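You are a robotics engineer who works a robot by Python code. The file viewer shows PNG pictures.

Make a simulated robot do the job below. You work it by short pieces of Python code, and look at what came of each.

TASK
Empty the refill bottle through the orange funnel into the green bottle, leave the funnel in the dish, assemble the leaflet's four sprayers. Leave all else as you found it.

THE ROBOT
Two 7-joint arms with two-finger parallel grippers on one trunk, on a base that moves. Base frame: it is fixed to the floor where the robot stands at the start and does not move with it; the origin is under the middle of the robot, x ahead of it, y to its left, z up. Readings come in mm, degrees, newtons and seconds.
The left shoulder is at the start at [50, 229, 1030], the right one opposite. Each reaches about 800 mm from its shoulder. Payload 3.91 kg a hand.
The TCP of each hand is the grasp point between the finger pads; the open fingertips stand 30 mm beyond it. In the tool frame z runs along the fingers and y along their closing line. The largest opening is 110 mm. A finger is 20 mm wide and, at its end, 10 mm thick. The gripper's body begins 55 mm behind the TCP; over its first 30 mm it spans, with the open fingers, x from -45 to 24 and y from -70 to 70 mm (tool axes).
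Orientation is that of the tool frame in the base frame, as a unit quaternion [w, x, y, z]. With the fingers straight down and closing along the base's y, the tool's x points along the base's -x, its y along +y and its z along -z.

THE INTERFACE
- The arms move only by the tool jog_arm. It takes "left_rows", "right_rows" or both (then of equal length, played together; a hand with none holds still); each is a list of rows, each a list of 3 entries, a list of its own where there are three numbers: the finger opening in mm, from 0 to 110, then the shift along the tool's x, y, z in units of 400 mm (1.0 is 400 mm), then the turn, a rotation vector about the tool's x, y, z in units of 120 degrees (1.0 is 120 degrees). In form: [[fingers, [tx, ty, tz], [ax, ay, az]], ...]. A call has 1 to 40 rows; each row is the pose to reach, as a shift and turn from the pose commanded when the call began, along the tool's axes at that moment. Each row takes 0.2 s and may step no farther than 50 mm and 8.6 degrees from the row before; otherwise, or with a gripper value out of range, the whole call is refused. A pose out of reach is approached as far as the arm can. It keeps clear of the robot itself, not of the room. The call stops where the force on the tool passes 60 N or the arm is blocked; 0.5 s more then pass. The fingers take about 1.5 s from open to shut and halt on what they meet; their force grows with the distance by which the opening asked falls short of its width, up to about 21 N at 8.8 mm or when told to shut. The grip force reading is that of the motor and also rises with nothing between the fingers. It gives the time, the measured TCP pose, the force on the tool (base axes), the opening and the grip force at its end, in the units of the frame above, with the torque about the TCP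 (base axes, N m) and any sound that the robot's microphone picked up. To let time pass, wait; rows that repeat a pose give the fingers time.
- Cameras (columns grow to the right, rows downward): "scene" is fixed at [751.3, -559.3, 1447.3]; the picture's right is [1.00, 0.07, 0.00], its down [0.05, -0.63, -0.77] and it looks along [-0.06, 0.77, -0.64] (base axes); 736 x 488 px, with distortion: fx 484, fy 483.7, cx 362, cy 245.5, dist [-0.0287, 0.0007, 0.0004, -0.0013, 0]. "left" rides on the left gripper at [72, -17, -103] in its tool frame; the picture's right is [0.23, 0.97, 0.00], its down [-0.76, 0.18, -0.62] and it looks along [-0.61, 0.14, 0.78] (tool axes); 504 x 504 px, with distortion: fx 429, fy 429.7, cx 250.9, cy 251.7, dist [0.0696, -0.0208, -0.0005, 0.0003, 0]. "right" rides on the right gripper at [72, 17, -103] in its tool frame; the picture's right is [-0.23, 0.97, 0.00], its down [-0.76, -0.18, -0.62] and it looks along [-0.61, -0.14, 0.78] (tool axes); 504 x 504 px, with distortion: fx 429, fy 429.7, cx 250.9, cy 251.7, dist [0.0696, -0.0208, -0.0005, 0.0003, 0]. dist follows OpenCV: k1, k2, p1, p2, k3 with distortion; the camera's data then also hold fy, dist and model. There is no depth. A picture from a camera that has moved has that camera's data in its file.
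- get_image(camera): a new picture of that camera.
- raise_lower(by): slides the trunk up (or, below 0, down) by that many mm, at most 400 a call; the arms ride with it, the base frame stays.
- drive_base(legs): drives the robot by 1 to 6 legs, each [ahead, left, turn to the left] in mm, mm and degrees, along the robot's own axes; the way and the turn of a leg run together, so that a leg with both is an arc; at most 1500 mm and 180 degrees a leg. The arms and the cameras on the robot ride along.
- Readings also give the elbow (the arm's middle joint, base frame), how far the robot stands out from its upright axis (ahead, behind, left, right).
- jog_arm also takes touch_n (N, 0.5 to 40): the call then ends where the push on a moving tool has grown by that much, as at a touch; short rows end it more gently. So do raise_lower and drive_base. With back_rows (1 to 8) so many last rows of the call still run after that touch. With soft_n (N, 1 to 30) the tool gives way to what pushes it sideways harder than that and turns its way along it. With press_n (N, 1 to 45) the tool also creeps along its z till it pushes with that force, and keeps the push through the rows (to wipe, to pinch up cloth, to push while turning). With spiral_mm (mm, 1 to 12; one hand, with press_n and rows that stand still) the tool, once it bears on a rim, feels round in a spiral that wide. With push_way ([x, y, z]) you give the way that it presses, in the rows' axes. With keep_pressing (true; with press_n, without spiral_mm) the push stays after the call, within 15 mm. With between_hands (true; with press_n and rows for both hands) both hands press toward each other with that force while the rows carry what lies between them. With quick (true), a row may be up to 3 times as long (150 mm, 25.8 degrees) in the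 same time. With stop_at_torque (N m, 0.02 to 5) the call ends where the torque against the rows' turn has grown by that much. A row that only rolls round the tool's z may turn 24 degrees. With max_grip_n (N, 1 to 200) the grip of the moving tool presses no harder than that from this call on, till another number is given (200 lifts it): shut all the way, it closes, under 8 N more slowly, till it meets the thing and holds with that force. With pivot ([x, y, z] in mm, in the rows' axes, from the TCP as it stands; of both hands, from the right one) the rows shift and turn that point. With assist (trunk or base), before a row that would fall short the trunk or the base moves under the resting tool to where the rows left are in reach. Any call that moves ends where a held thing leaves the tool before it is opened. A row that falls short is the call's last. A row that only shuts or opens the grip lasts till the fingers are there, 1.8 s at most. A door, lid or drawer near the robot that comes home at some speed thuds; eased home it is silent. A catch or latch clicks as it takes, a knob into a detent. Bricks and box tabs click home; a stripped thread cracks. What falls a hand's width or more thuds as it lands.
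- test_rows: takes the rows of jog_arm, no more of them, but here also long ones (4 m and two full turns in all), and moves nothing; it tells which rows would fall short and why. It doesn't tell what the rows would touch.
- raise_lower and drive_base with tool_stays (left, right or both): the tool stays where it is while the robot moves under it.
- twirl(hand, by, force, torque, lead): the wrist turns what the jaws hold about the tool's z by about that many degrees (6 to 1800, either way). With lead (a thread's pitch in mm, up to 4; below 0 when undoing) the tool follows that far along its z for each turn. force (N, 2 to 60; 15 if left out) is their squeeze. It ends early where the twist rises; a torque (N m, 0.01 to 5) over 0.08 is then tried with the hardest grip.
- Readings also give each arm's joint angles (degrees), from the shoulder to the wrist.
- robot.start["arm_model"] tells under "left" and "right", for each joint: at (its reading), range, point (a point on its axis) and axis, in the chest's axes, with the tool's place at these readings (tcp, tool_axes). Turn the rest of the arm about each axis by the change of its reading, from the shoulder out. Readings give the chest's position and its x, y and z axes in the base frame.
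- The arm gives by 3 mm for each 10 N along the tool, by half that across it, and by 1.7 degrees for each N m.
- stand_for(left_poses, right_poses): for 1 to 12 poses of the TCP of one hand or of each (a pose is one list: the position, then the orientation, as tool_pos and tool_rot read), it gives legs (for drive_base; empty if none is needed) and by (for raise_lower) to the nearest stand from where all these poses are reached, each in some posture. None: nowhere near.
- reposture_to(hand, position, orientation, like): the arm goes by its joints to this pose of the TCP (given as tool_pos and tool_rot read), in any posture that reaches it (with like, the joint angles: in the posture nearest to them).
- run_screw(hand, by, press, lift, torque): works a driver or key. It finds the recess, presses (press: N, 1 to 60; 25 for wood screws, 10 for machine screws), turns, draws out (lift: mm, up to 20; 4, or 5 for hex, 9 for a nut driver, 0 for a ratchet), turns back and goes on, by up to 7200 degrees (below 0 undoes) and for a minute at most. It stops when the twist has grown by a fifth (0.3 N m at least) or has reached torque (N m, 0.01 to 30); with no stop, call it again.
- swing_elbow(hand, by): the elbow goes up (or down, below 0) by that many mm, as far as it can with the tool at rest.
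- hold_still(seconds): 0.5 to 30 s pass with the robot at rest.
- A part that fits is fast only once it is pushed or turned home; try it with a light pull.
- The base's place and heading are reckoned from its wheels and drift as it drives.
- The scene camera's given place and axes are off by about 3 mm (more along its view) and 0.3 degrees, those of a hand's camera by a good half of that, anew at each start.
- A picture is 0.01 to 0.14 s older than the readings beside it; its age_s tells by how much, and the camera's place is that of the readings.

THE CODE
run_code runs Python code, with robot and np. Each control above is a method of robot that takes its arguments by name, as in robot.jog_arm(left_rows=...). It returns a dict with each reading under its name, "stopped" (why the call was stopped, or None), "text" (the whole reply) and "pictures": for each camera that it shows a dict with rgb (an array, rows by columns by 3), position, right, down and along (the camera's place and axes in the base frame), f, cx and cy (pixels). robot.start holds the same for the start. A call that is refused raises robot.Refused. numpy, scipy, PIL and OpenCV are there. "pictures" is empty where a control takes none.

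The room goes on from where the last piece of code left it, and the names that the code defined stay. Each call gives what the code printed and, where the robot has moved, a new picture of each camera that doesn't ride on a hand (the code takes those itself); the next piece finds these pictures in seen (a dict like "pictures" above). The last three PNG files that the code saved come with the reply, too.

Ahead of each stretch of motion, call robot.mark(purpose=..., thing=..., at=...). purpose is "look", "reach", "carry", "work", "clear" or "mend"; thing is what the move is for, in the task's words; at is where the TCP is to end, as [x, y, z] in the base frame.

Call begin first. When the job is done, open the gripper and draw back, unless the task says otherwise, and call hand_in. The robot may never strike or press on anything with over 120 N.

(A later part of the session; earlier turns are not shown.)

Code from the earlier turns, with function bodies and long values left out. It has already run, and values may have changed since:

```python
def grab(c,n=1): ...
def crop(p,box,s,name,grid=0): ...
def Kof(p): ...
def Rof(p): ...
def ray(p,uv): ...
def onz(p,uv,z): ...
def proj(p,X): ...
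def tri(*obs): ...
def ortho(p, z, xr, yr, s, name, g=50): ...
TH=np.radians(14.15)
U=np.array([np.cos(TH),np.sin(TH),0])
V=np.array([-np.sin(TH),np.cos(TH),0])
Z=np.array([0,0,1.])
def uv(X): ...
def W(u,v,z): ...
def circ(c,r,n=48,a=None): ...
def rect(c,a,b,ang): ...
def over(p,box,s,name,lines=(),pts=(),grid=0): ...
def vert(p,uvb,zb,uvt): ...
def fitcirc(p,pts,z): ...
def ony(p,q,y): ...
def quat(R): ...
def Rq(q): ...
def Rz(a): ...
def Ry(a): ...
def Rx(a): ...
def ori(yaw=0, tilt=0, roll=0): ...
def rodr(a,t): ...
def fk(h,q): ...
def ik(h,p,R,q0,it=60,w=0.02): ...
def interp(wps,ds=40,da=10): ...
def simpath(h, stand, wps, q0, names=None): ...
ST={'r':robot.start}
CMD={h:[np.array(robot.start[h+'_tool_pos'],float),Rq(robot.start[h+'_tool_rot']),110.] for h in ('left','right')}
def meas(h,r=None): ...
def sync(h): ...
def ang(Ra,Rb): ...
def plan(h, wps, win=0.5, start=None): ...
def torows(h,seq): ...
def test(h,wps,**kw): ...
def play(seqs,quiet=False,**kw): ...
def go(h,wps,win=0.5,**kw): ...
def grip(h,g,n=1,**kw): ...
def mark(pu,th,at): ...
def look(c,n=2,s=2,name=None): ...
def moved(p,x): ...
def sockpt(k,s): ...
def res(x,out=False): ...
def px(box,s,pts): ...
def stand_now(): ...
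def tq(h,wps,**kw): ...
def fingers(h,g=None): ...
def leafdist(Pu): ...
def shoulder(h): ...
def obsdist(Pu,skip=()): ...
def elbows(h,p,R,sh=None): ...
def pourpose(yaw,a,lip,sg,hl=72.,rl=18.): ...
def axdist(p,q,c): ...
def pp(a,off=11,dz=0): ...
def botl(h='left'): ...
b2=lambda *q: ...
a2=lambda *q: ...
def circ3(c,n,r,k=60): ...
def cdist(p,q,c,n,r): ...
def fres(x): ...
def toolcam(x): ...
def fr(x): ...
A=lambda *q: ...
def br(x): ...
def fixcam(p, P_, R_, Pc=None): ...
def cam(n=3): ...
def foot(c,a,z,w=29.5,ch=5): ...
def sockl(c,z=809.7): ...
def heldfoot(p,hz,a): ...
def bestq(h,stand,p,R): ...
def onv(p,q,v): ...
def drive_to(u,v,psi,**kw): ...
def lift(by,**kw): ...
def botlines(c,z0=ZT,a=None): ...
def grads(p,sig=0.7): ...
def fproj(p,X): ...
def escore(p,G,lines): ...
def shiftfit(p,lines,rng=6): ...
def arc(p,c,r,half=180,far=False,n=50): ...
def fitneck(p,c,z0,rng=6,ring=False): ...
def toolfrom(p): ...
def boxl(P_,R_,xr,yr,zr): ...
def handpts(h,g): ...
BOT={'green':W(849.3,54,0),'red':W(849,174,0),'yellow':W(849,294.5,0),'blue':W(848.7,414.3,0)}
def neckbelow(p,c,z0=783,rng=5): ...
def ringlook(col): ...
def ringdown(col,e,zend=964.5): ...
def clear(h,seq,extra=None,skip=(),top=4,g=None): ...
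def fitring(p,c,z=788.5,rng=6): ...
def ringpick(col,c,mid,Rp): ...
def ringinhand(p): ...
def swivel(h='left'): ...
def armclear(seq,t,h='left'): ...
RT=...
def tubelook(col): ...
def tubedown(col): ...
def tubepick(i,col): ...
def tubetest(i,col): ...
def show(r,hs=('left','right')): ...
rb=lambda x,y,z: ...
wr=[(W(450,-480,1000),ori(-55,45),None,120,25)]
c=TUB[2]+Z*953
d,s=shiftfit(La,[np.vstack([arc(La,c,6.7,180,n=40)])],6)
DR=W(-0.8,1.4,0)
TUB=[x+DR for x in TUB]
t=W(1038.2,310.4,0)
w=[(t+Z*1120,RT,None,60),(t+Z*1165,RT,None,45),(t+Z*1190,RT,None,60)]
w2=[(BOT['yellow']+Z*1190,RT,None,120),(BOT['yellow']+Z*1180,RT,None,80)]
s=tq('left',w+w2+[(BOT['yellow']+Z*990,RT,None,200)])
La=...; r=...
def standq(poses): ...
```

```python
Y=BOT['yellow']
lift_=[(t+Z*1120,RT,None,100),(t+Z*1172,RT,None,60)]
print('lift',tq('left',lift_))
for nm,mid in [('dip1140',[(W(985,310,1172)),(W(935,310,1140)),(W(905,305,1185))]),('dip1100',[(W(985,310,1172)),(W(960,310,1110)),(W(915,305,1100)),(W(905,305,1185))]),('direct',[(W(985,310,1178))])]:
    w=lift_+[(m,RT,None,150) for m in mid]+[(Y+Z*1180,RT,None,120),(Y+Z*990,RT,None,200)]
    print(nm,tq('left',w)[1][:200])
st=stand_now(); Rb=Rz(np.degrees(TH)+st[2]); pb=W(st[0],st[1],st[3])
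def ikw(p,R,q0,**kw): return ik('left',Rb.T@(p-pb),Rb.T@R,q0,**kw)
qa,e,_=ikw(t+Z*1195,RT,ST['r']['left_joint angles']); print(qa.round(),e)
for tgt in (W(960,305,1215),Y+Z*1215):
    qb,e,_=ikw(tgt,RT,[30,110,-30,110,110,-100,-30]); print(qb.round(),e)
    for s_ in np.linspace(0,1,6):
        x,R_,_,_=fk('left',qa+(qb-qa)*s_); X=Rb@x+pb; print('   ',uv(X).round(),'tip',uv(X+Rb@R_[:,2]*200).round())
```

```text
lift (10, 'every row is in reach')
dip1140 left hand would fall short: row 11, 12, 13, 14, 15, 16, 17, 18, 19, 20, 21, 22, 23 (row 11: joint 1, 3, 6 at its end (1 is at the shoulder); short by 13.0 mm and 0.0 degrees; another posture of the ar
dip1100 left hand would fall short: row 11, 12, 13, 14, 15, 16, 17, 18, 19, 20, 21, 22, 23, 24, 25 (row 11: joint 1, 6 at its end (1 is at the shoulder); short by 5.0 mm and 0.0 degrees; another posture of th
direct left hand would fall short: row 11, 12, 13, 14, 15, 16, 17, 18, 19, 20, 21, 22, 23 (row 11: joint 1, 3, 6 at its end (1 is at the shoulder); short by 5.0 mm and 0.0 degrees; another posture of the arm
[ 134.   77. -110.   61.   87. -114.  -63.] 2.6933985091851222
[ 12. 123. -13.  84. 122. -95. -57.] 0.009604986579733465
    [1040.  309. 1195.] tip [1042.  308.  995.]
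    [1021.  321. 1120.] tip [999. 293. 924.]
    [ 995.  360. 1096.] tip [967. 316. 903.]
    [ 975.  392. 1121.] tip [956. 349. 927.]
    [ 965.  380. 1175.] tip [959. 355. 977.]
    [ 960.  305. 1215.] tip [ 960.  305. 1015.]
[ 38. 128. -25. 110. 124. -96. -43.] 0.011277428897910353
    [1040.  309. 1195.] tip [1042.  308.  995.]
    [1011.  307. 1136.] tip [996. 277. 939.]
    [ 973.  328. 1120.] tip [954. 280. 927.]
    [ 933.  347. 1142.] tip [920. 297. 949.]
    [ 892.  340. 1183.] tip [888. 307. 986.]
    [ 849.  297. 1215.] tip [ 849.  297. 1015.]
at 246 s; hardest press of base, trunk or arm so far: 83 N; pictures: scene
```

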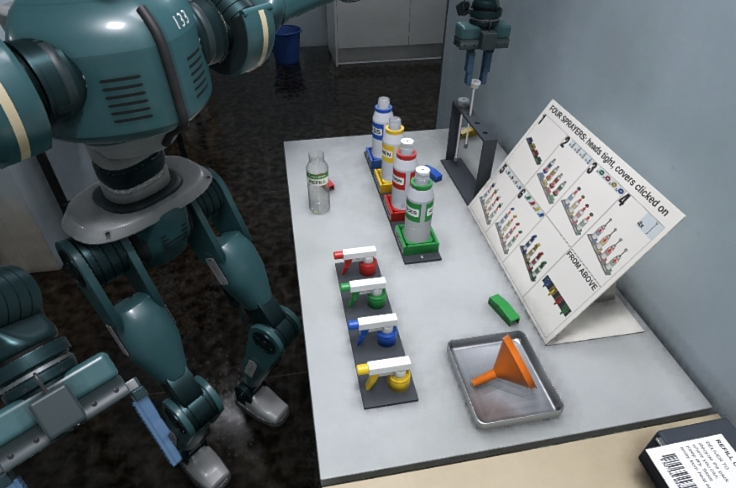

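```python
Bl=BOT['blue']
for st in [(330,255,-30,1204),(330,290,-33,1204)]:
    print(st)
    wps=[(t+Z*1180,RT),(Y+Z*1185,RT),(Y+Z*992,RT),(TUB[3]+Z*1030,RT),(TUB[3]+Z*994,RT),(TUB[3]+Z*1180,RT),(Bl+Z*1185,RT),(Bl+Z*992,RT)]
    simpath('left',st,wps,[110,62,-100,50,90,-105,-50])
```

```text
(330, 255, -30, 1204)
  0 err 0 worst 0 [ 113.   36. -105.   40.  103. -103.  -57.] elb [ 782.  452. 1300.] wr [1038.  310. 1370.]
  1 err 0 worst 0 [ 127.   57. -107.  101.  112. -101.  -18.] elb [ 743.  571. 1311.] wr [ 849.  297. 1375.]
  2 err 0 worst 0 [  95.   63. -100.  109.   90.  -84.  -14.] elb [ 758.  582. 1213.] wr [ 849.  297. 1182.]
  3 err 0 worst 0 [ 94.  51. -95.  57.  93. -90. -54.] elb [ 784.  522. 1218.] wr [1038.  362. 1220.]
  4 err 0 worst 0 [ 90.  51. -94.  57.  92. -86. -54.] elb [ 784.  521. 1202.] wr [1038.  362. 1184.]
  5 err 0 worst 0 [ 114.   44. -105.   45.  101. -103.  -60.] elb [ 777.  492. 1297.] wr [1038.  362. 1370.]
  6 err 0 worst 0 [ 132.   77. -106.  106.  107. -111.  -29.] elb [ 698.  650. 1261.] wr [ 848.  417. 1375.]
  7 err 0 worst 0 [ 92.  84. -96. 115.  88. -86. -29.] elb [ 685.  668. 1203.] wr [ 848.  417. 1182.]
(330, 290, -33, 1204)
  0 err 0 worst 0 [ 113.   37. -106.   42.  103. -103.  -54.] elb [ 792.  468. 1300.] wr [1038.  310. 1370.]
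  1 err 0 worst 0 [ 127.   56. -107.  100.  112. -100.  -14.] elb [ 761.  577. 1313.] wr [ 849.  297. 1375.]
  2 err 0 worst 0 [  95.   62. -100.  109.   90.  -84.  -10.] elb [ 778.  587. 1214.] wr [ 849.  297. 1182.]
  3 err 0 worst 0 [ 95.  52. -95.  59.  93. -90. -50.] elb [ 795.  539. 1219.] wr [1038.  362. 1220.]
  4 err 0 worst 0 [ 90.  52. -94.  59.  92. -86. -50.] elb [ 796.  539. 1203.] wr [1038.  362. 1184.]
  5 err 0 worst 0 [ 115.   45. -106.   48.  102. -103.  -55.] elb [ 788.  511. 1297.] wr [1038.  362. 1370.]
  6 err 0 worst 0 [ 132.   76. -106.  108.  108. -111.  -24.] elb [ 719.  664. 1263.] wr [ 848.  417. 1375.]
  7 err 0 worst 0 [ 92.  84. -96. 117.  88. -86. -24.] elb [ 709.  682. 1204.] wr [ 848.  417. 1182.]
at 246 s; hardest press of base, trunk or arm so far: 83 N; pictures: none, as the robot has not moved
```

```python
mark('carry','dip tube',t+Z*1180)
w=[(t+Z*1120,RT,None,60),(t+Z*1165,RT,None,45),(t+Z*1180,RT,None,50)]
s=tq('left',w); print(s)
if 'short' not in s[1]:
    r=go('left',w,win=0.4)
    if not r['stopped'] and 'leant' not in r['text']:
        mark('mend','dip tube',t+Z*1180)
        r=drive_to(330,270,-31,tool_stays='left')
La=cam(); 
for i in (0,1,2):
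    c=TUB[i]+Z*953; d,s=shiftfit(La,[arc(La,c,6.7,180,n=40)],8); print('hole',i,uv(d),s)
over(La,(100,0,400,260),3.5,'a.png',[circ(TUB[i]+Z*953,6.7) for i in range(3)]+[circ(La['P']-Z*200,5)],grid=20)
```

```text
(15, 'every row is in reach')
left uvz [1038.6  310.6 1181. ] cmd-err [0.4 0.2 1. ] 0.1 deg gap 25.0 gf 21.3 F [1.  0.7 0.2] T [-0.01, -0.05, -0.03] q [ 144.   77. -126.   63.   92. -110.  -62.] elb [ 781.  423. 1265.]
t 249.0 stopped: None | left joints allow a turn about the tool's z of: [110.0, -230.0] / hardest press of base, trunk or arm so far: 83 N / stops so far: 1
   chest z 1202.8 right q [  7.  61.  -6. 122.]
left uvz [1038.4  311.2 1180.9] cmd-err [0. 0. 0.] 0.0 deg gap 25.0 gf 21.2 F [0.3 0.2 0.2] T [-0.01, 0.01, -0.02] q [ 116.   36. -114.   41.  110. -100.  -56.] elb [ 782.  459. 1313.]
right uvz [ 542.6 -303.5  998.8] cmd-err [0. 0. 0.] 0.0 deg gap 103.5 gf 0.0 F [-0.8 -0.1  0. ] T [0.0, -0.02, -0.02] q [   7.   61.   -6.  122. -143.   72. -138.] elb [ 150. -202. 1056.]
t 252.6 stopped: None | hardest press of base, trunk or arm so far: 83 N / stops so far: 1
   chest z 1205.1 right q [  7.  61.  -6. 122.]
stand [ 331.8  271.   -31.4 1205.1] shoulder [ 492.9  441.2 1205.1]
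hole 0 [0.5 7.4 0. ] 3.1843168136441573
hole 1 [1.2 1.5 0. ] 7.640734870718077
hole 2 [0.8 1.6 0. ] 4.90232375380301
at 253 s; hardest press of base, trunk or arm so far: 83 N; pictures: scene, a.png
```

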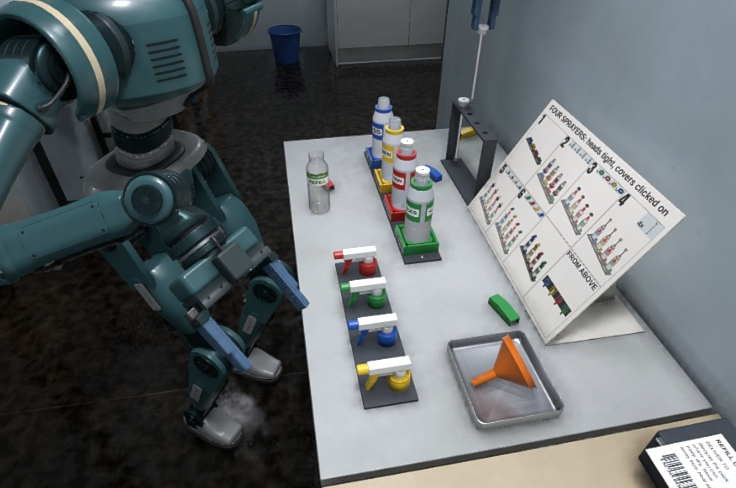

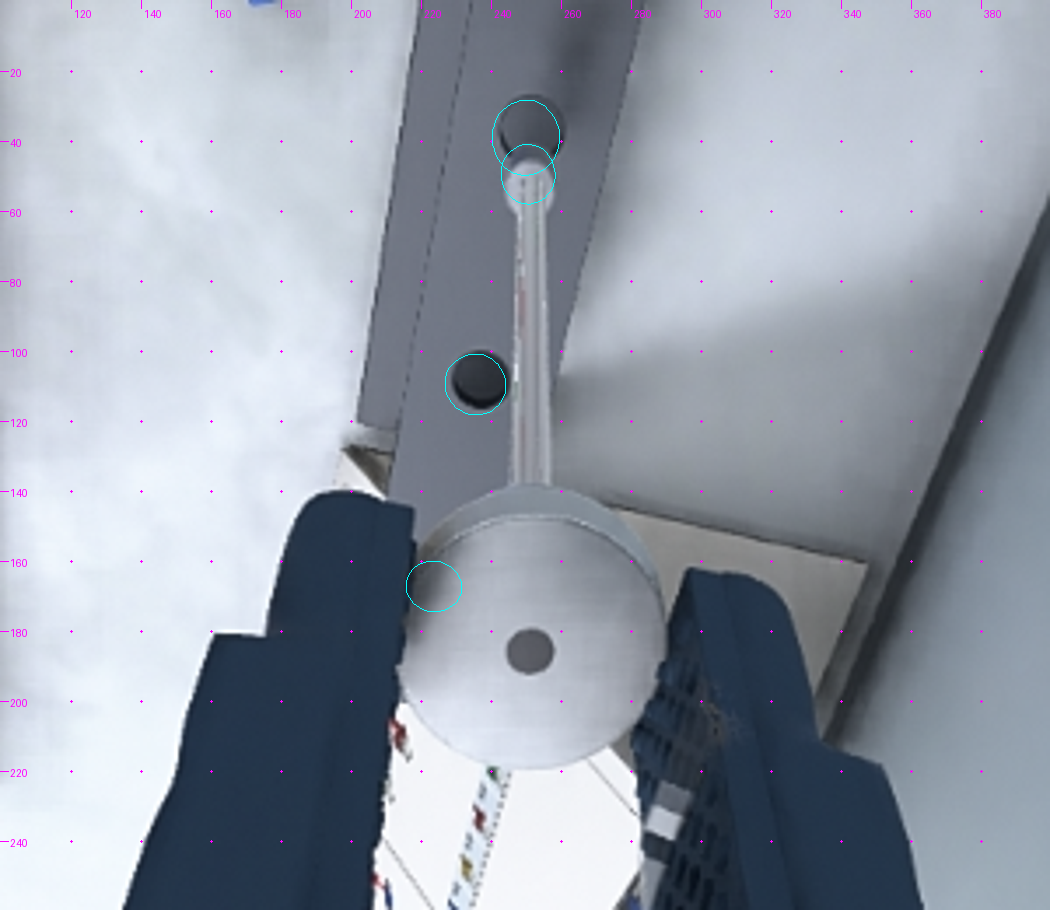

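```python
DR=W(1.0,2.0,0)
TUB=[x+DR for x in TUB]
for k in BOT: BOT[k]=BOT[k]+DR
Y=BOT['yellow']
w=[(Y+Z*1188+U*30,RT,None,150),(Y+Z*1180,RT,None,80)]
s=tq('left',w+[(Y+Z*990,RT,None,200)]); print(s)
def ringfit(p,col,rng=5):
    n=BOT[col]; d,s=shiftfit(p,[arc(p,n+Z*941.5,21.5,150,True,70),arc(p,n+Z*941.5,15.2,100,n=50)],rng); print(col,'ring shift',uv(d),'%.2f'%s); return d
if 'short' not in s[1]:
    mark('carry','dip tube',Y+Z*992)
    r=go('left',w,win=0.4)
    La=tubelook('yellow'); d=ringfit(La,'yellow')
```

```text
(15, 'every row is in reach')
left uvz [ 848.5  299.2 1181.1] cmd-err [-1.6  0.3  1.1] 0.3 deg gap 25.0 gf 20.8 F [ 0.1 -0.9 -0.5] T [0.01, 0.01, 0.01] q [ 131.   56. -112.  101.  114.  -98.  -16.] elb [ 746.  577. 1322.]
t 254.9 stopped: None | left joints allow a turn about the tool's z of: [160.0, -200.0] / hardest press of base, trunk or arm so far: 83 N / stops so far: 1
   chest z 1203.2 right q [  7.  61.  -6. 122.]
yellow ring shift [ 0.1 -0.5  0. ] 6.72
at 255 s; hardest press of base, trunk or arm so far: 83 N; pictures: scene, a.png, b.png
```

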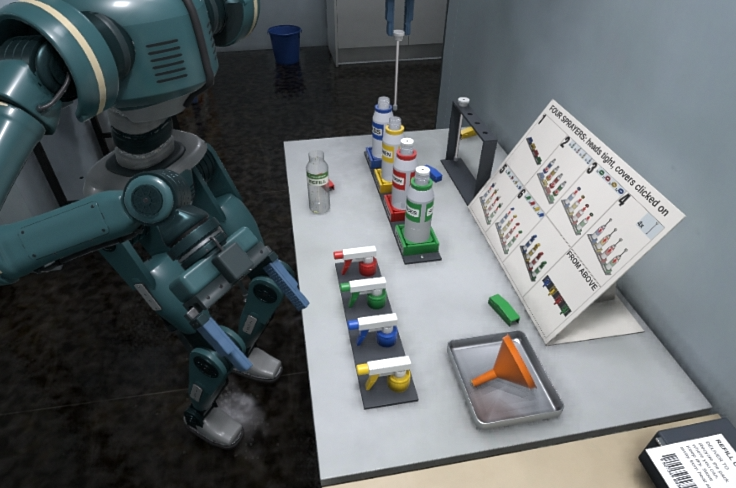

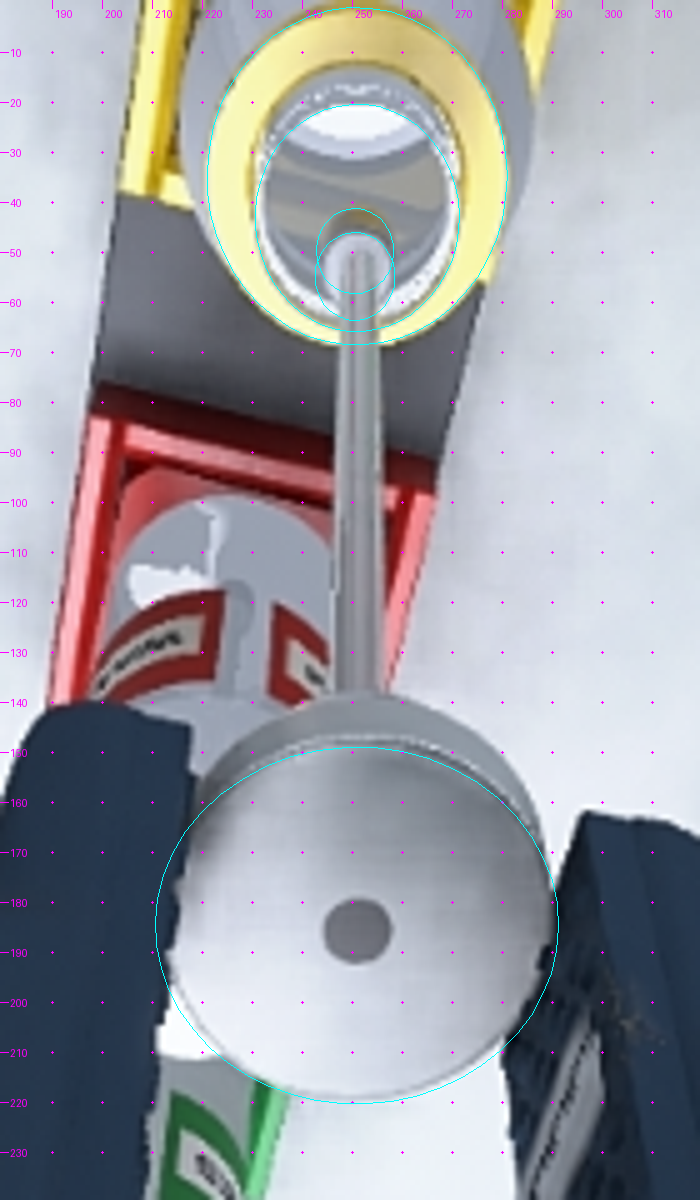

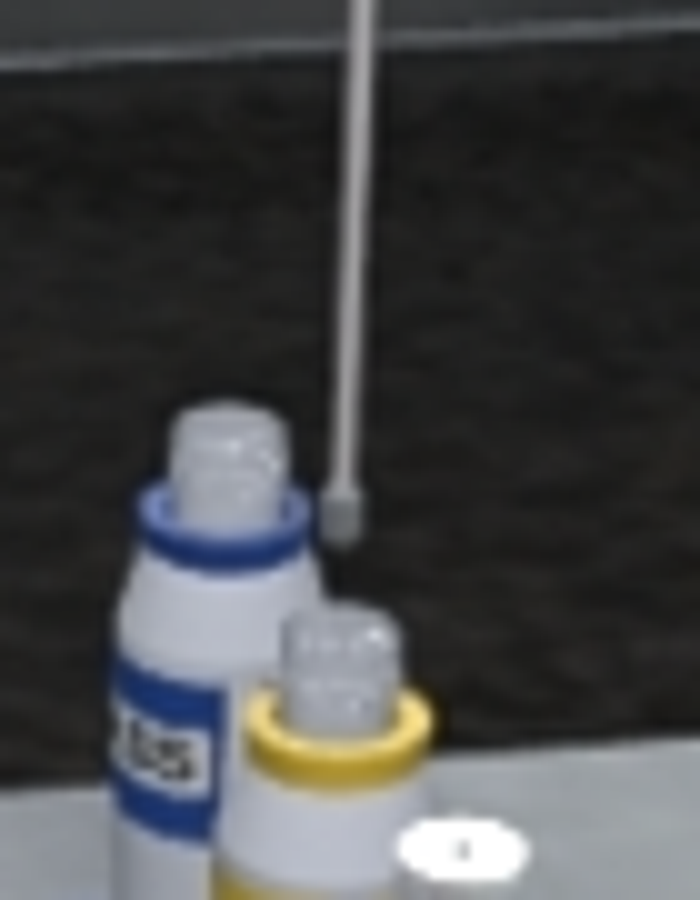

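```python
BOT['yellow']=BOT['yellow']+d*.7
z=tubedown('yellow')
if z<995 and tubetest(3,'blue'):
    La=tubepick(3,'blue')
    if La: d=ringfit(La,'blue')
```

```text
left uvz [848.9 297.1 993. ] cmd-err [-1.2 -1.4  5. ] 0.3 deg gap 24.6 gf 20.5 F [0.1 0.7 0.2] T [0.01, -0.01, -0.04] q [ 112.   59. -122.  109.   97.  -75.  -12.] elb [ 767.  576. 1259.]
t 259.2 stopped: stopped in row 6 (left hand): the force on the tool changed by as much as was asked; the commanded pose now lies on the row's line, as far along as the tool got | left joints allow a turn about the tool's z of: [160.0, -180.0] / hardest press of base, trunk or arm so far: 83 N / stops so far: 1 / stopped in row 6 (left hand): the force on the tool changed by as much as was asked; the commanded pose now lies on the row's line, as far along as the tool got
   chest z 1203.7 right q [  7.  61.  -6. 122.]
(28, 'every row is in reach')
flange shift [-0.7 -1.1  0. ] 7.733286945897816
left uvz [1038.3  363.2  993.3] cmd-err [-0.3  0.4 -1. ] 0.4 deg gap 24.2 gf 20.9 F [ 0.4  0.6 -0.3] T [0.04, -0.01, -0.02] q [ 102.   50. -118.   59.  107.  -78.  -54.] elb [ 792.  528. 1236.]
t 264.0 stopped: None | left joints allow a turn about the tool's z of: [120.0, -230.0] / hardest press of base, trunk or arm so far: 83 N / stops so far: 1
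   chest z 1205.0 right q [  7.  61.  -6. 122.]
left uvz [1038.7  364.7 1169.4] cmd-err [189.3 -54.  -10.6] 0.6 deg gap 0.0 gf 15.3 F [-0.  -0.4  0.1] T [0.02, -0.04, 0.0] q [ 117.   45. -114.   49.  107.  -99.  -57.] elb [ 777.  507. 1304.]
t 266.8 stopped: stopped in row 12 (left hand): the held thing left the tool; the commanded pose is now the measured one | left joints allow a turn about the tool's z of: [110.0, -230.0] / hardest press of base, trunk or arm so far: 83 N / stops so far: 1 / stopped in row 12 (left hand): the held thing left the tool; the commanded pose is now the measured one
   chest z 1204.6 right q [  7.  61.  -6. 122.]
at 267 s; hardest press of base, trunk or arm so far: 83 N; pictures: scene, c.png
```

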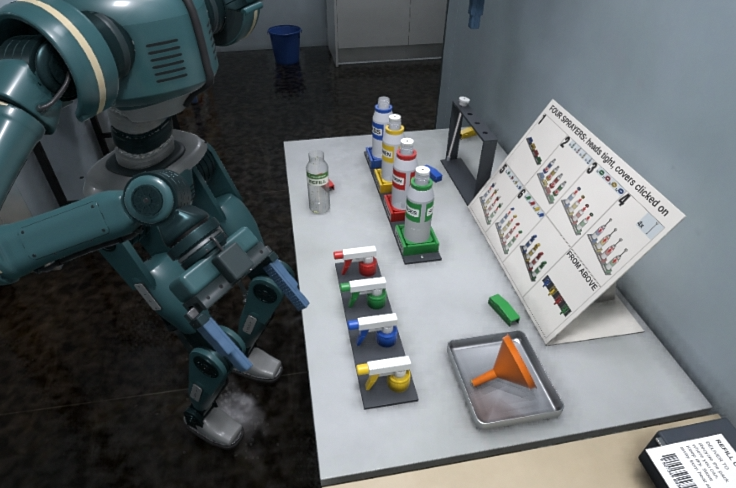

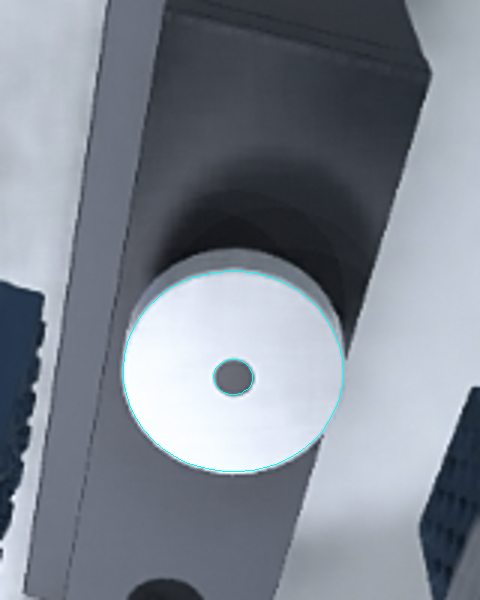

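```python
La=cam(); t=TUB[3]+W(-0.7,-1.1,0)
over(La,(150,0,350,200),4,'b.png',[circ(t+Z*969.7,13.6)],grid=20)
mark('mend','dip tube',t+Z*994.3)
r=go('left',[(t+Z*1014,RT,46,130)],win=0.4)
q=cam(); c=t+Z*969.7; d,s=shiftfit(q,[arc(q,c,13.6,100,True),arc(q,c,2.4,180,n=30),arc(q,c-Z*5,13.6,50,n=25)],5); print('flange shift',uv(d),s)
over(q,(150,0,350,260),4,'a.png',[circ(c+d,13.6),circ(c+d,2.4),circ(t+Z*953-V*50,6.7)])
Sb=grab('scene',4); crop(Sb,(435,85,505,200),9,'c.png')
```

```text
left uvz [1038.3  362.5 1011.3] cmd-err [-0.1  0.1 -2.7] 0.4 deg gap 45.6 gf 0.0 F [ 0.  -0.6  0.5] T [0.01, 0.0, 0.04] q [ 104.   49. -118.   59.  107.  -81.  -53.] elb [ 787.  525. 1245.]
t 271.2 stopped: None | left joints allow a turn about the tool's z of: [120.0, -230.0] / hardest press of base, trunk or arm so far: 83 N / stops so far: 1
   chest z 1203.1 right q [  8.  61.  -6. 122.]
flange shift [-0.   0.2  0. ] 8.1454081773592
at 271 s; hardest press of base, trunk or arm so far: 83 N; pictures: scene, b.png, a.png, c.png
```

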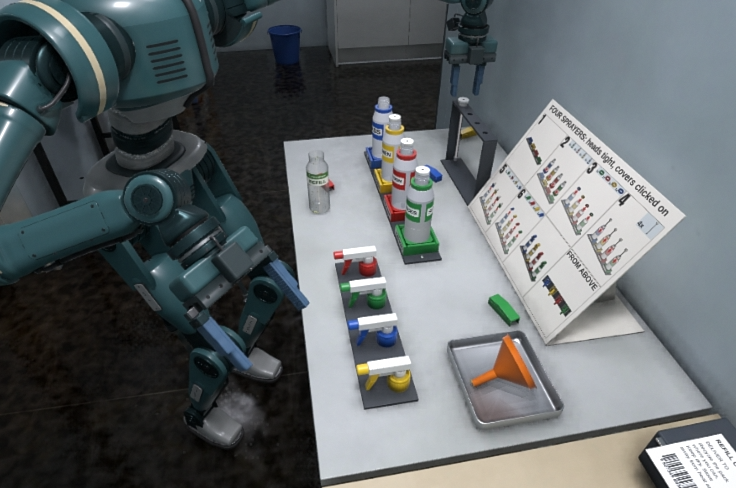

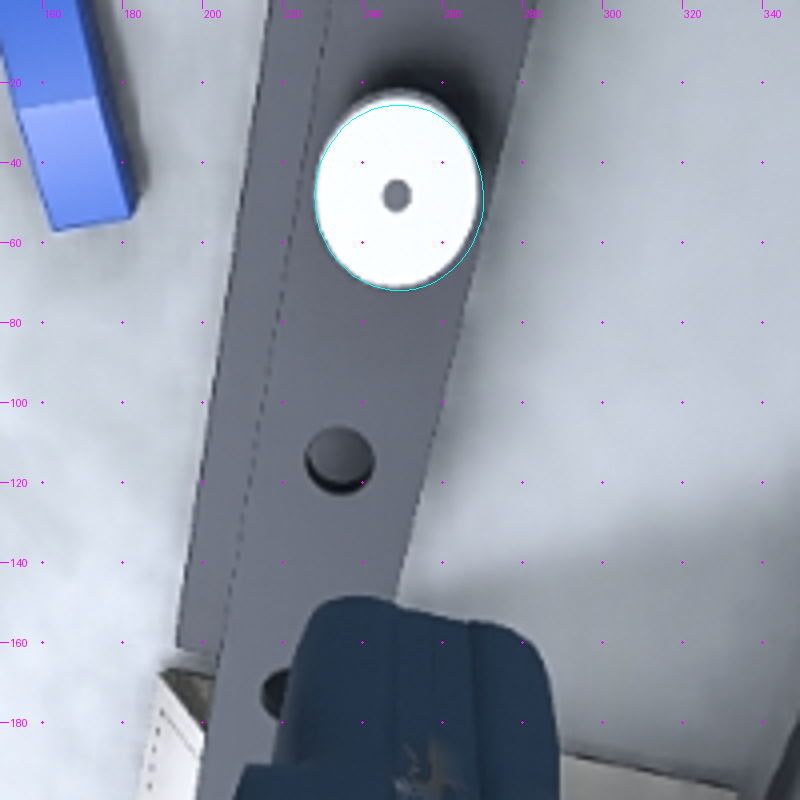

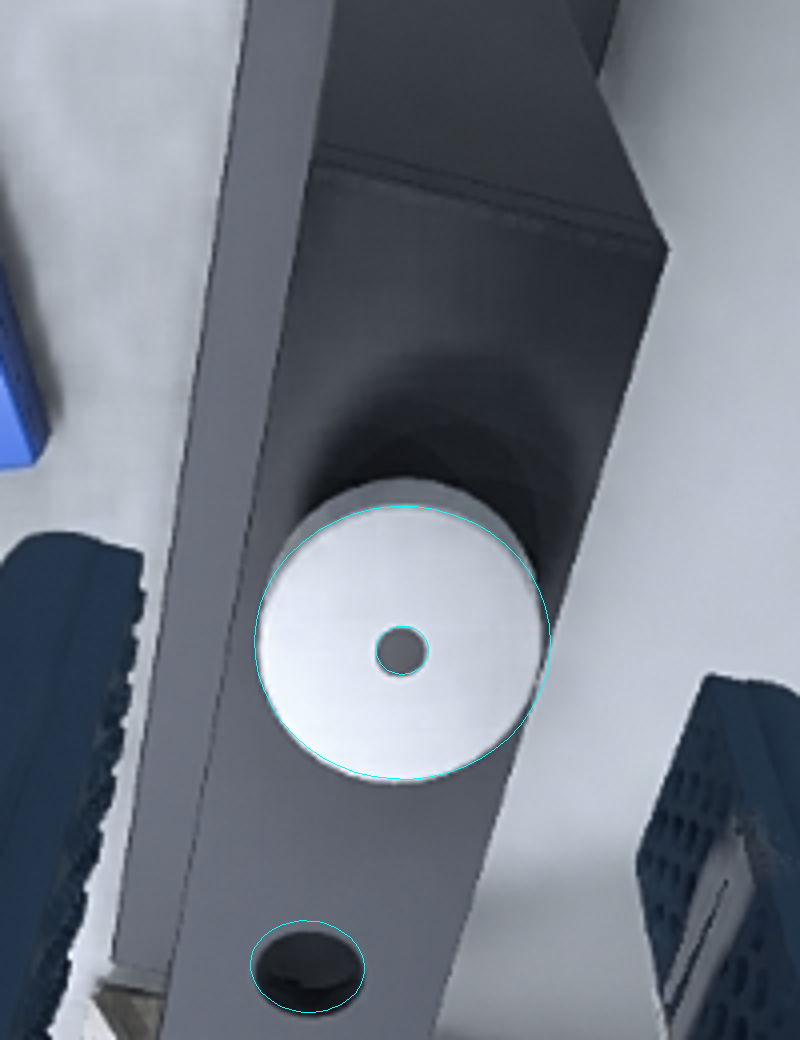

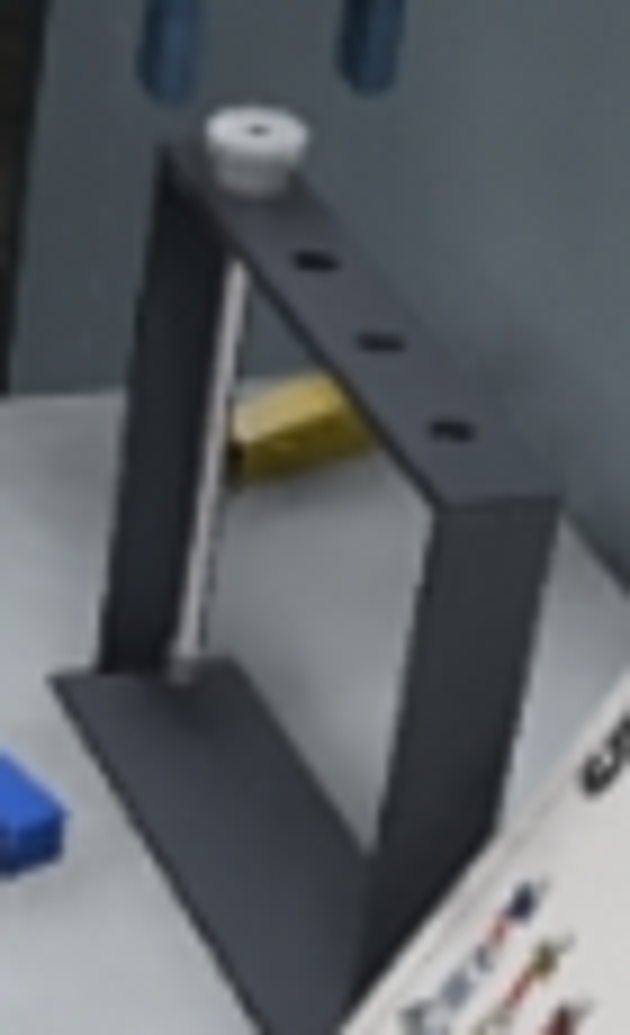

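```python
t=t+d
mark('mend','dip tube',t+Z*994.3)
go('left',[(t+Z*994.8,RT,46,60)],win=0.3,quiet=True)
r=grip('left',0)
q0=cam(); c=q0['P']-Z*24.2; dd,s=shiftfit(q0,[arc(q0,c,13.3,45,True),arc(q0,c,2.4,180,n=30)],3); top_t=q0['R'].T@(c+dd-q0['P']); dir_t=q0['R'].T@(-Z); print('top in tool',top_t,'dir',dir_t*100)
mark('carry','dip tube',BOT['blue']+Z*992)
r=go('left',[(t+Z*1122,RT,None,100)],win=0.4)
q=cam(); A_=q['P']+q['R']@top_t; D_=q['R']@dir_t; X=A_+D_*(953-A_[2])/D_[2]
c=t+Z*953; d2,s=shiftfit(q,[arc(q,c,6.6,180,n=40),arc(q,c-V*50,6.6,180,n=40)],5); e=c+d2-X; print('tube at hole',uv(X),'hole',uv(c+d2),'error',uv(e))
over(q,(190,20,310,240),5,'a.png',[circ(c+d2,6.6),circ(c+d2-V*50,6.6),circ(X,2.5)])
```

```text
left uvz [1037.1  363.8  993.1] cmd-err [-1.2  1.2 -1.7] 0.3 deg gap 23.2 gf 21.0 F [-0.2 -0.3 -0.1] T [0.02, 0.0, 0.0] q [ 102.   50. -118.   59.  106.  -79.  -53.] elb [ 790.  524. 1239.]
t 273.1 stopped: None | left joints allow a turn about the tool's z of: [120.0, -230.0] / hardest press of base, trunk or arm so far: 83 N / stops so far: 1
   chest z 1203.1 right q [  8.  61.  -6. 122.]
top in tool [-0.8 -0.2 24.2] dir [ -0.5  -0.1 100. ]
left uvz [1038.8  363.3 1120.4] cmd-err [ 0.5  0.7 -1.6] 0.3 deg gap 23.2 gf 20.9 F [-0.4  0.2  0.3] T [-0.01, 0.0, 0.04] q [ 114.   47. -114.   54.  106.  -94.  -55.] elb [ 781.  519. 1284.]
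t 275.2 stopped: None | left joints allow a turn about the tool's z of: [110.0, -230.0] / hardest press of base, trunk or arm so far: 83 N / stops so far: 1
   chest z 1203.3 right q [  7.  61.  -6. 122.]
tube at hole [1038.6  362.6  953. ] hole [1039.2  362.4  953. ] error [ 0.6 -0.2  0. ]
at 275 s; hardest press of base, trunk or arm so far: 83 N; pictures: scene, a.png
```

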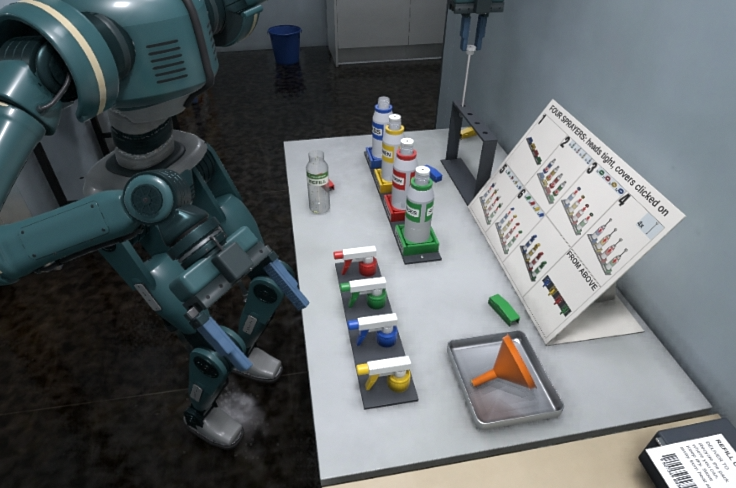

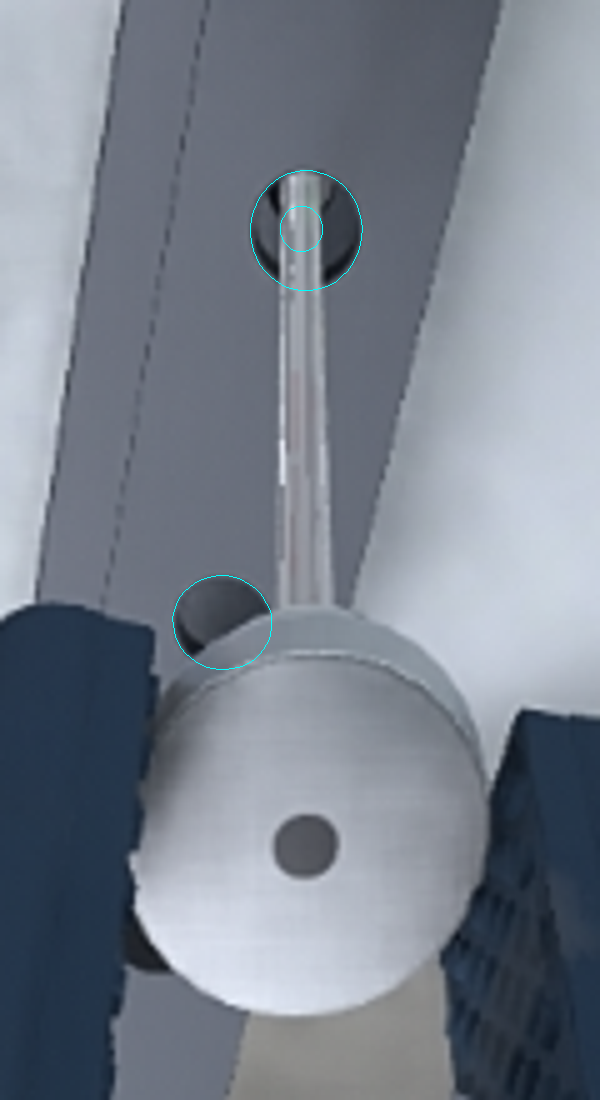

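```python
t2=t+e+W(0,-0.5,0); t2[2]=0
r=go('left',[(t2+Z*1128,RT,None,22),(t2+Z*1162,RT,None,22)],win=0.1,touch_n=2.2)
if not r['stopped']:
    w=[(t2+Z*1186,RT,None,80),(BOT['blue']+Z*1188+U*20,RT,None,150),(BOT['blue']+Z*1180,RT,None,80)]
    s=tq('left',w+[(BOT['blue']+Z*990,RT,None,200)]); print(s)
    if 'short' not in s[1]:
        r=go('left',w,win=0.4)
        La=tubelook('blue'); d=ringfit(La,'blue')
```

```text
left uvz [1039.6  361.3 1159.7] cmd-err [ 0.6 -0.6 -2.3] 0.3 deg gap 23.2 gf 20.7 F [ 0.6  0.2 -0.4] T [-0.03, 0.0, -0.03] q [ 117.   44. -115.   49.  108.  -98.  -57.] elb [ 780.  506. 1298.]
t 277.5 stopped: None | left joints allow a turn about the tool's z of: [110.0, -230.0] / hardest press of base, trunk or arm so far: 83 N / stops so far: 1
   chest z 1203.0 right q [  8.  61.  -6. 122.]
(17, 'every row is in reach')
left uvz [ 850.   419.5 1179. ] cmd-err [ 0.6  0.9 -1. ] 0.3 deg gap 22.8 gf 21.2 F [-0.7 -0.4 -0.5] T [0.01, -0.01, 0.03] q [ 137.   76. -112.  108.  107. -109.  -27.] elb [ 705.  662. 1268.]
t 280.2 stopped: None | left joints allow a turn about the tool's z of: [140.0, -200.0] / hardest press of base, trunk or arm so far: 83 N / stops so far: 1
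   chest z 1203.6 right q [  7.  61.  -6. 122.]
blue ring shift [-0.8 -0.5  0. ] 6.76
at 280 s; hardest press of base, trunk or arm so far: 83 N; pictures: scene, a.png, b.png
```

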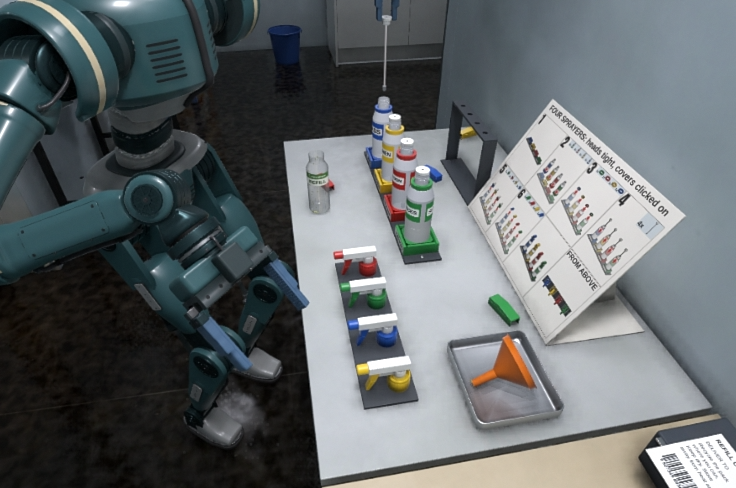

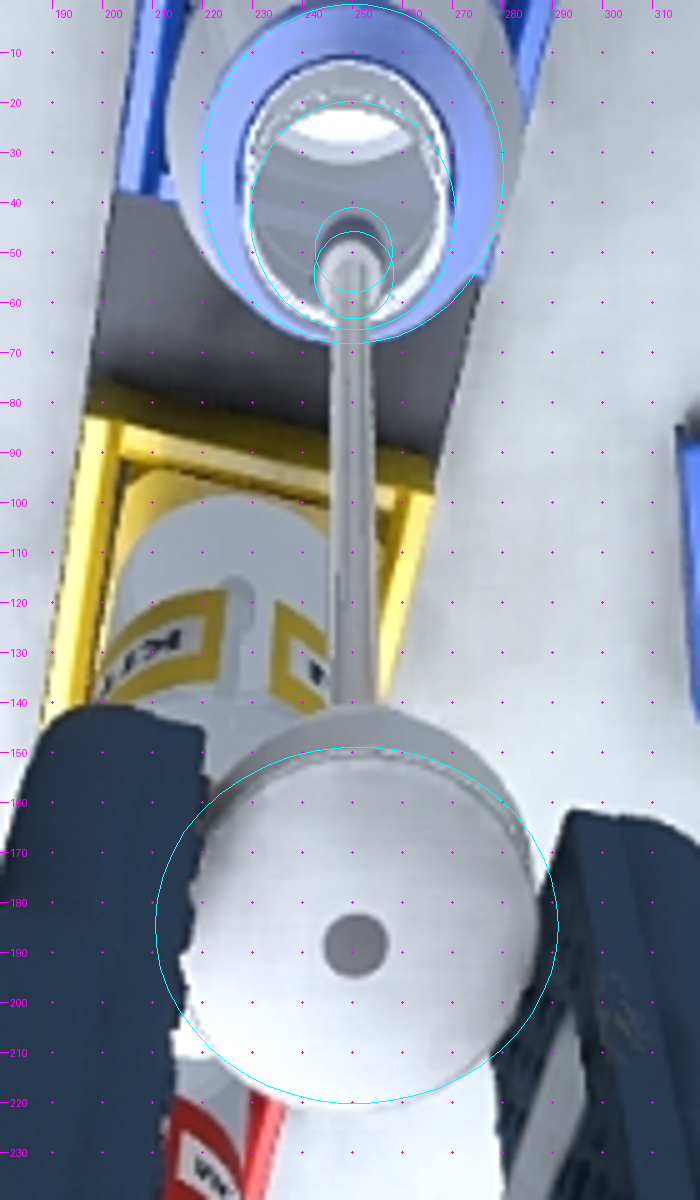

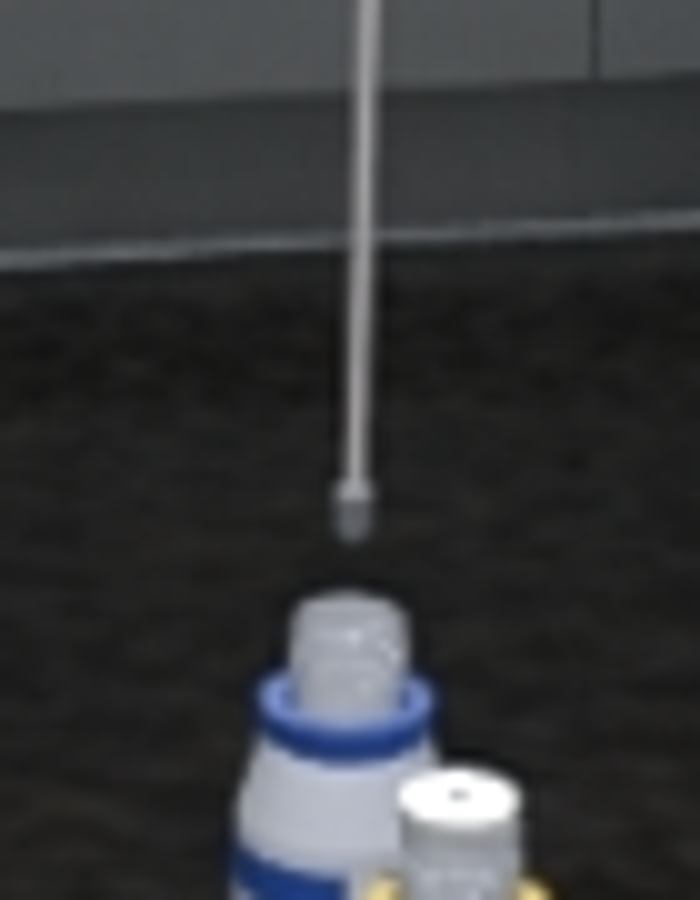

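```python
BOT['blue']=BOT['blue']+d*.7
z=tubedown('blue')
print(z)
show(ST['r'])
```

```text
left uvz [848.3 417.8 992. ] cmd-err [-0.5 -0.4  4. ] 0.3 deg gap 22.8 gf 20.4 F [-0.2 -0.3  1.1] T [-0.05, -0.01, 0.02] q [ 114.   83. -120.  116.   90.  -83.  -27.] elb [ 697.  677. 1218.]
t 284.4 stopped: stopped in row 6 (left hand): the force on the tool changed by as much as was asked; the commanded pose now lies on the row's line, as far along as the tool got | left joints allow a turn about the tool's z of: [140.0, -190.0] / hardest press of base, trunk or arm so far: 83 N / stops so far: 1 / stopped in row 6 (left hand): the force on the tool changed by as much as was asked; the commanded pose now lies on the row's line, as far along as the tool got
   chest z 1203.5 right q [  7.  61.  -6. 122.]
992.0
left uvz [848.3 417.8 992. ] cmd-err [0. 0. 0.] 0.0 deg gap 22.8 gf 20.4 F [-0.2 -0.3  1.1] T [-0.05, -0.01, 0.02] q [ 114.   83. -120.  116.   90.  -83.  -27.] elb [ 697.  677. 1218.]
right uvz [ 542.3 -304.2  999.5] cmd-err [-0.3 -0.7  0.7] 0.0 deg gap 103.5 gf 0.1 F [ 0.4 -0.1  0. ] T [0.02, -0.01, 0.0] q [   7.   61.   -6.  122. -143.   72. -138.] elb [ 150. -201. 1056.]
t 284.4 stopped: stopped in row 6 (left hand): the force on the tool changed by as much as was asked; the commanded pose now lies on the row's line, as far along as the tool got | left joints allow a turn about the tool's z of: [140.0, -190.0] / hardest press of base, trunk or arm so far: 83 N / stops so far: 1 / stopped in row 6 (left hand): the force on the tool changed by as much as was asked; the commanded pose now lies on the row's line, as far along as the tool got
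   chest z 1203.5 right q [  7.  61.  -6. 122.]
at 284 s; hardest press of base, trunk or arm so far: 83 N; pictures: scene
```

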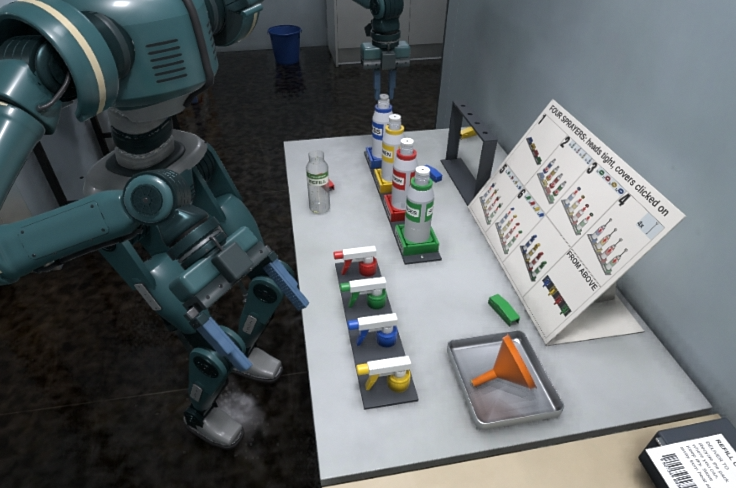

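```python
import inspect
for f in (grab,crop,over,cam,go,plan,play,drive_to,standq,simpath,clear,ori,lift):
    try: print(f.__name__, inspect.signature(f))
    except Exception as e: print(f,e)
S=grab('scene',8)
crop(S,(320,230,440,420),6,'a.png')
crop(S,(470,170,620,330),6,'b.png')
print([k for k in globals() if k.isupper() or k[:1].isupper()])
```

```text
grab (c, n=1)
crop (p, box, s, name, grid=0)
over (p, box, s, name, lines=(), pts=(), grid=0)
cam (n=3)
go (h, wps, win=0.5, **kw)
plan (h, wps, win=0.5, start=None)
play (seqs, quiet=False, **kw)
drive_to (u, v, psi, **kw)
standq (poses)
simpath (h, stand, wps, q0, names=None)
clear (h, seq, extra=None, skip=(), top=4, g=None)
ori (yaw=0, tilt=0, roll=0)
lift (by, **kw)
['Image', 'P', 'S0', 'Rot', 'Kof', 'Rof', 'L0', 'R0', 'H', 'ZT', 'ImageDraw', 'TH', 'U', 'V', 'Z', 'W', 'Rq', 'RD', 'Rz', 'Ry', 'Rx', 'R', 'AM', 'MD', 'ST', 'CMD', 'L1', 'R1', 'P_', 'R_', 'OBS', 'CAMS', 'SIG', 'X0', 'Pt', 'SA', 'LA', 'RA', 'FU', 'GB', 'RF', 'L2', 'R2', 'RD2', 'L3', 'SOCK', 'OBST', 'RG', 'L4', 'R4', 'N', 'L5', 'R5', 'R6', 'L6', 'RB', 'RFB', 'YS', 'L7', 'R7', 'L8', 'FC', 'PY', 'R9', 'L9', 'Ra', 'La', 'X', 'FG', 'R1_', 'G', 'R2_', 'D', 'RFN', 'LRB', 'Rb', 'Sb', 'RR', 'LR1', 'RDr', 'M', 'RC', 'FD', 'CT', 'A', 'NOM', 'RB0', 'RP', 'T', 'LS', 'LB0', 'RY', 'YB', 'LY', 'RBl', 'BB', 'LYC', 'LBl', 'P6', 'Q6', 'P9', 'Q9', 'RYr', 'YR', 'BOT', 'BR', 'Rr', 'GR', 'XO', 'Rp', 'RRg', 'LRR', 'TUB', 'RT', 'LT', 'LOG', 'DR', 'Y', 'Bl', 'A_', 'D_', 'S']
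at 284 s; hardest press of base, trunk or arm so far: 83 N; pictures: a.png, b.png
```

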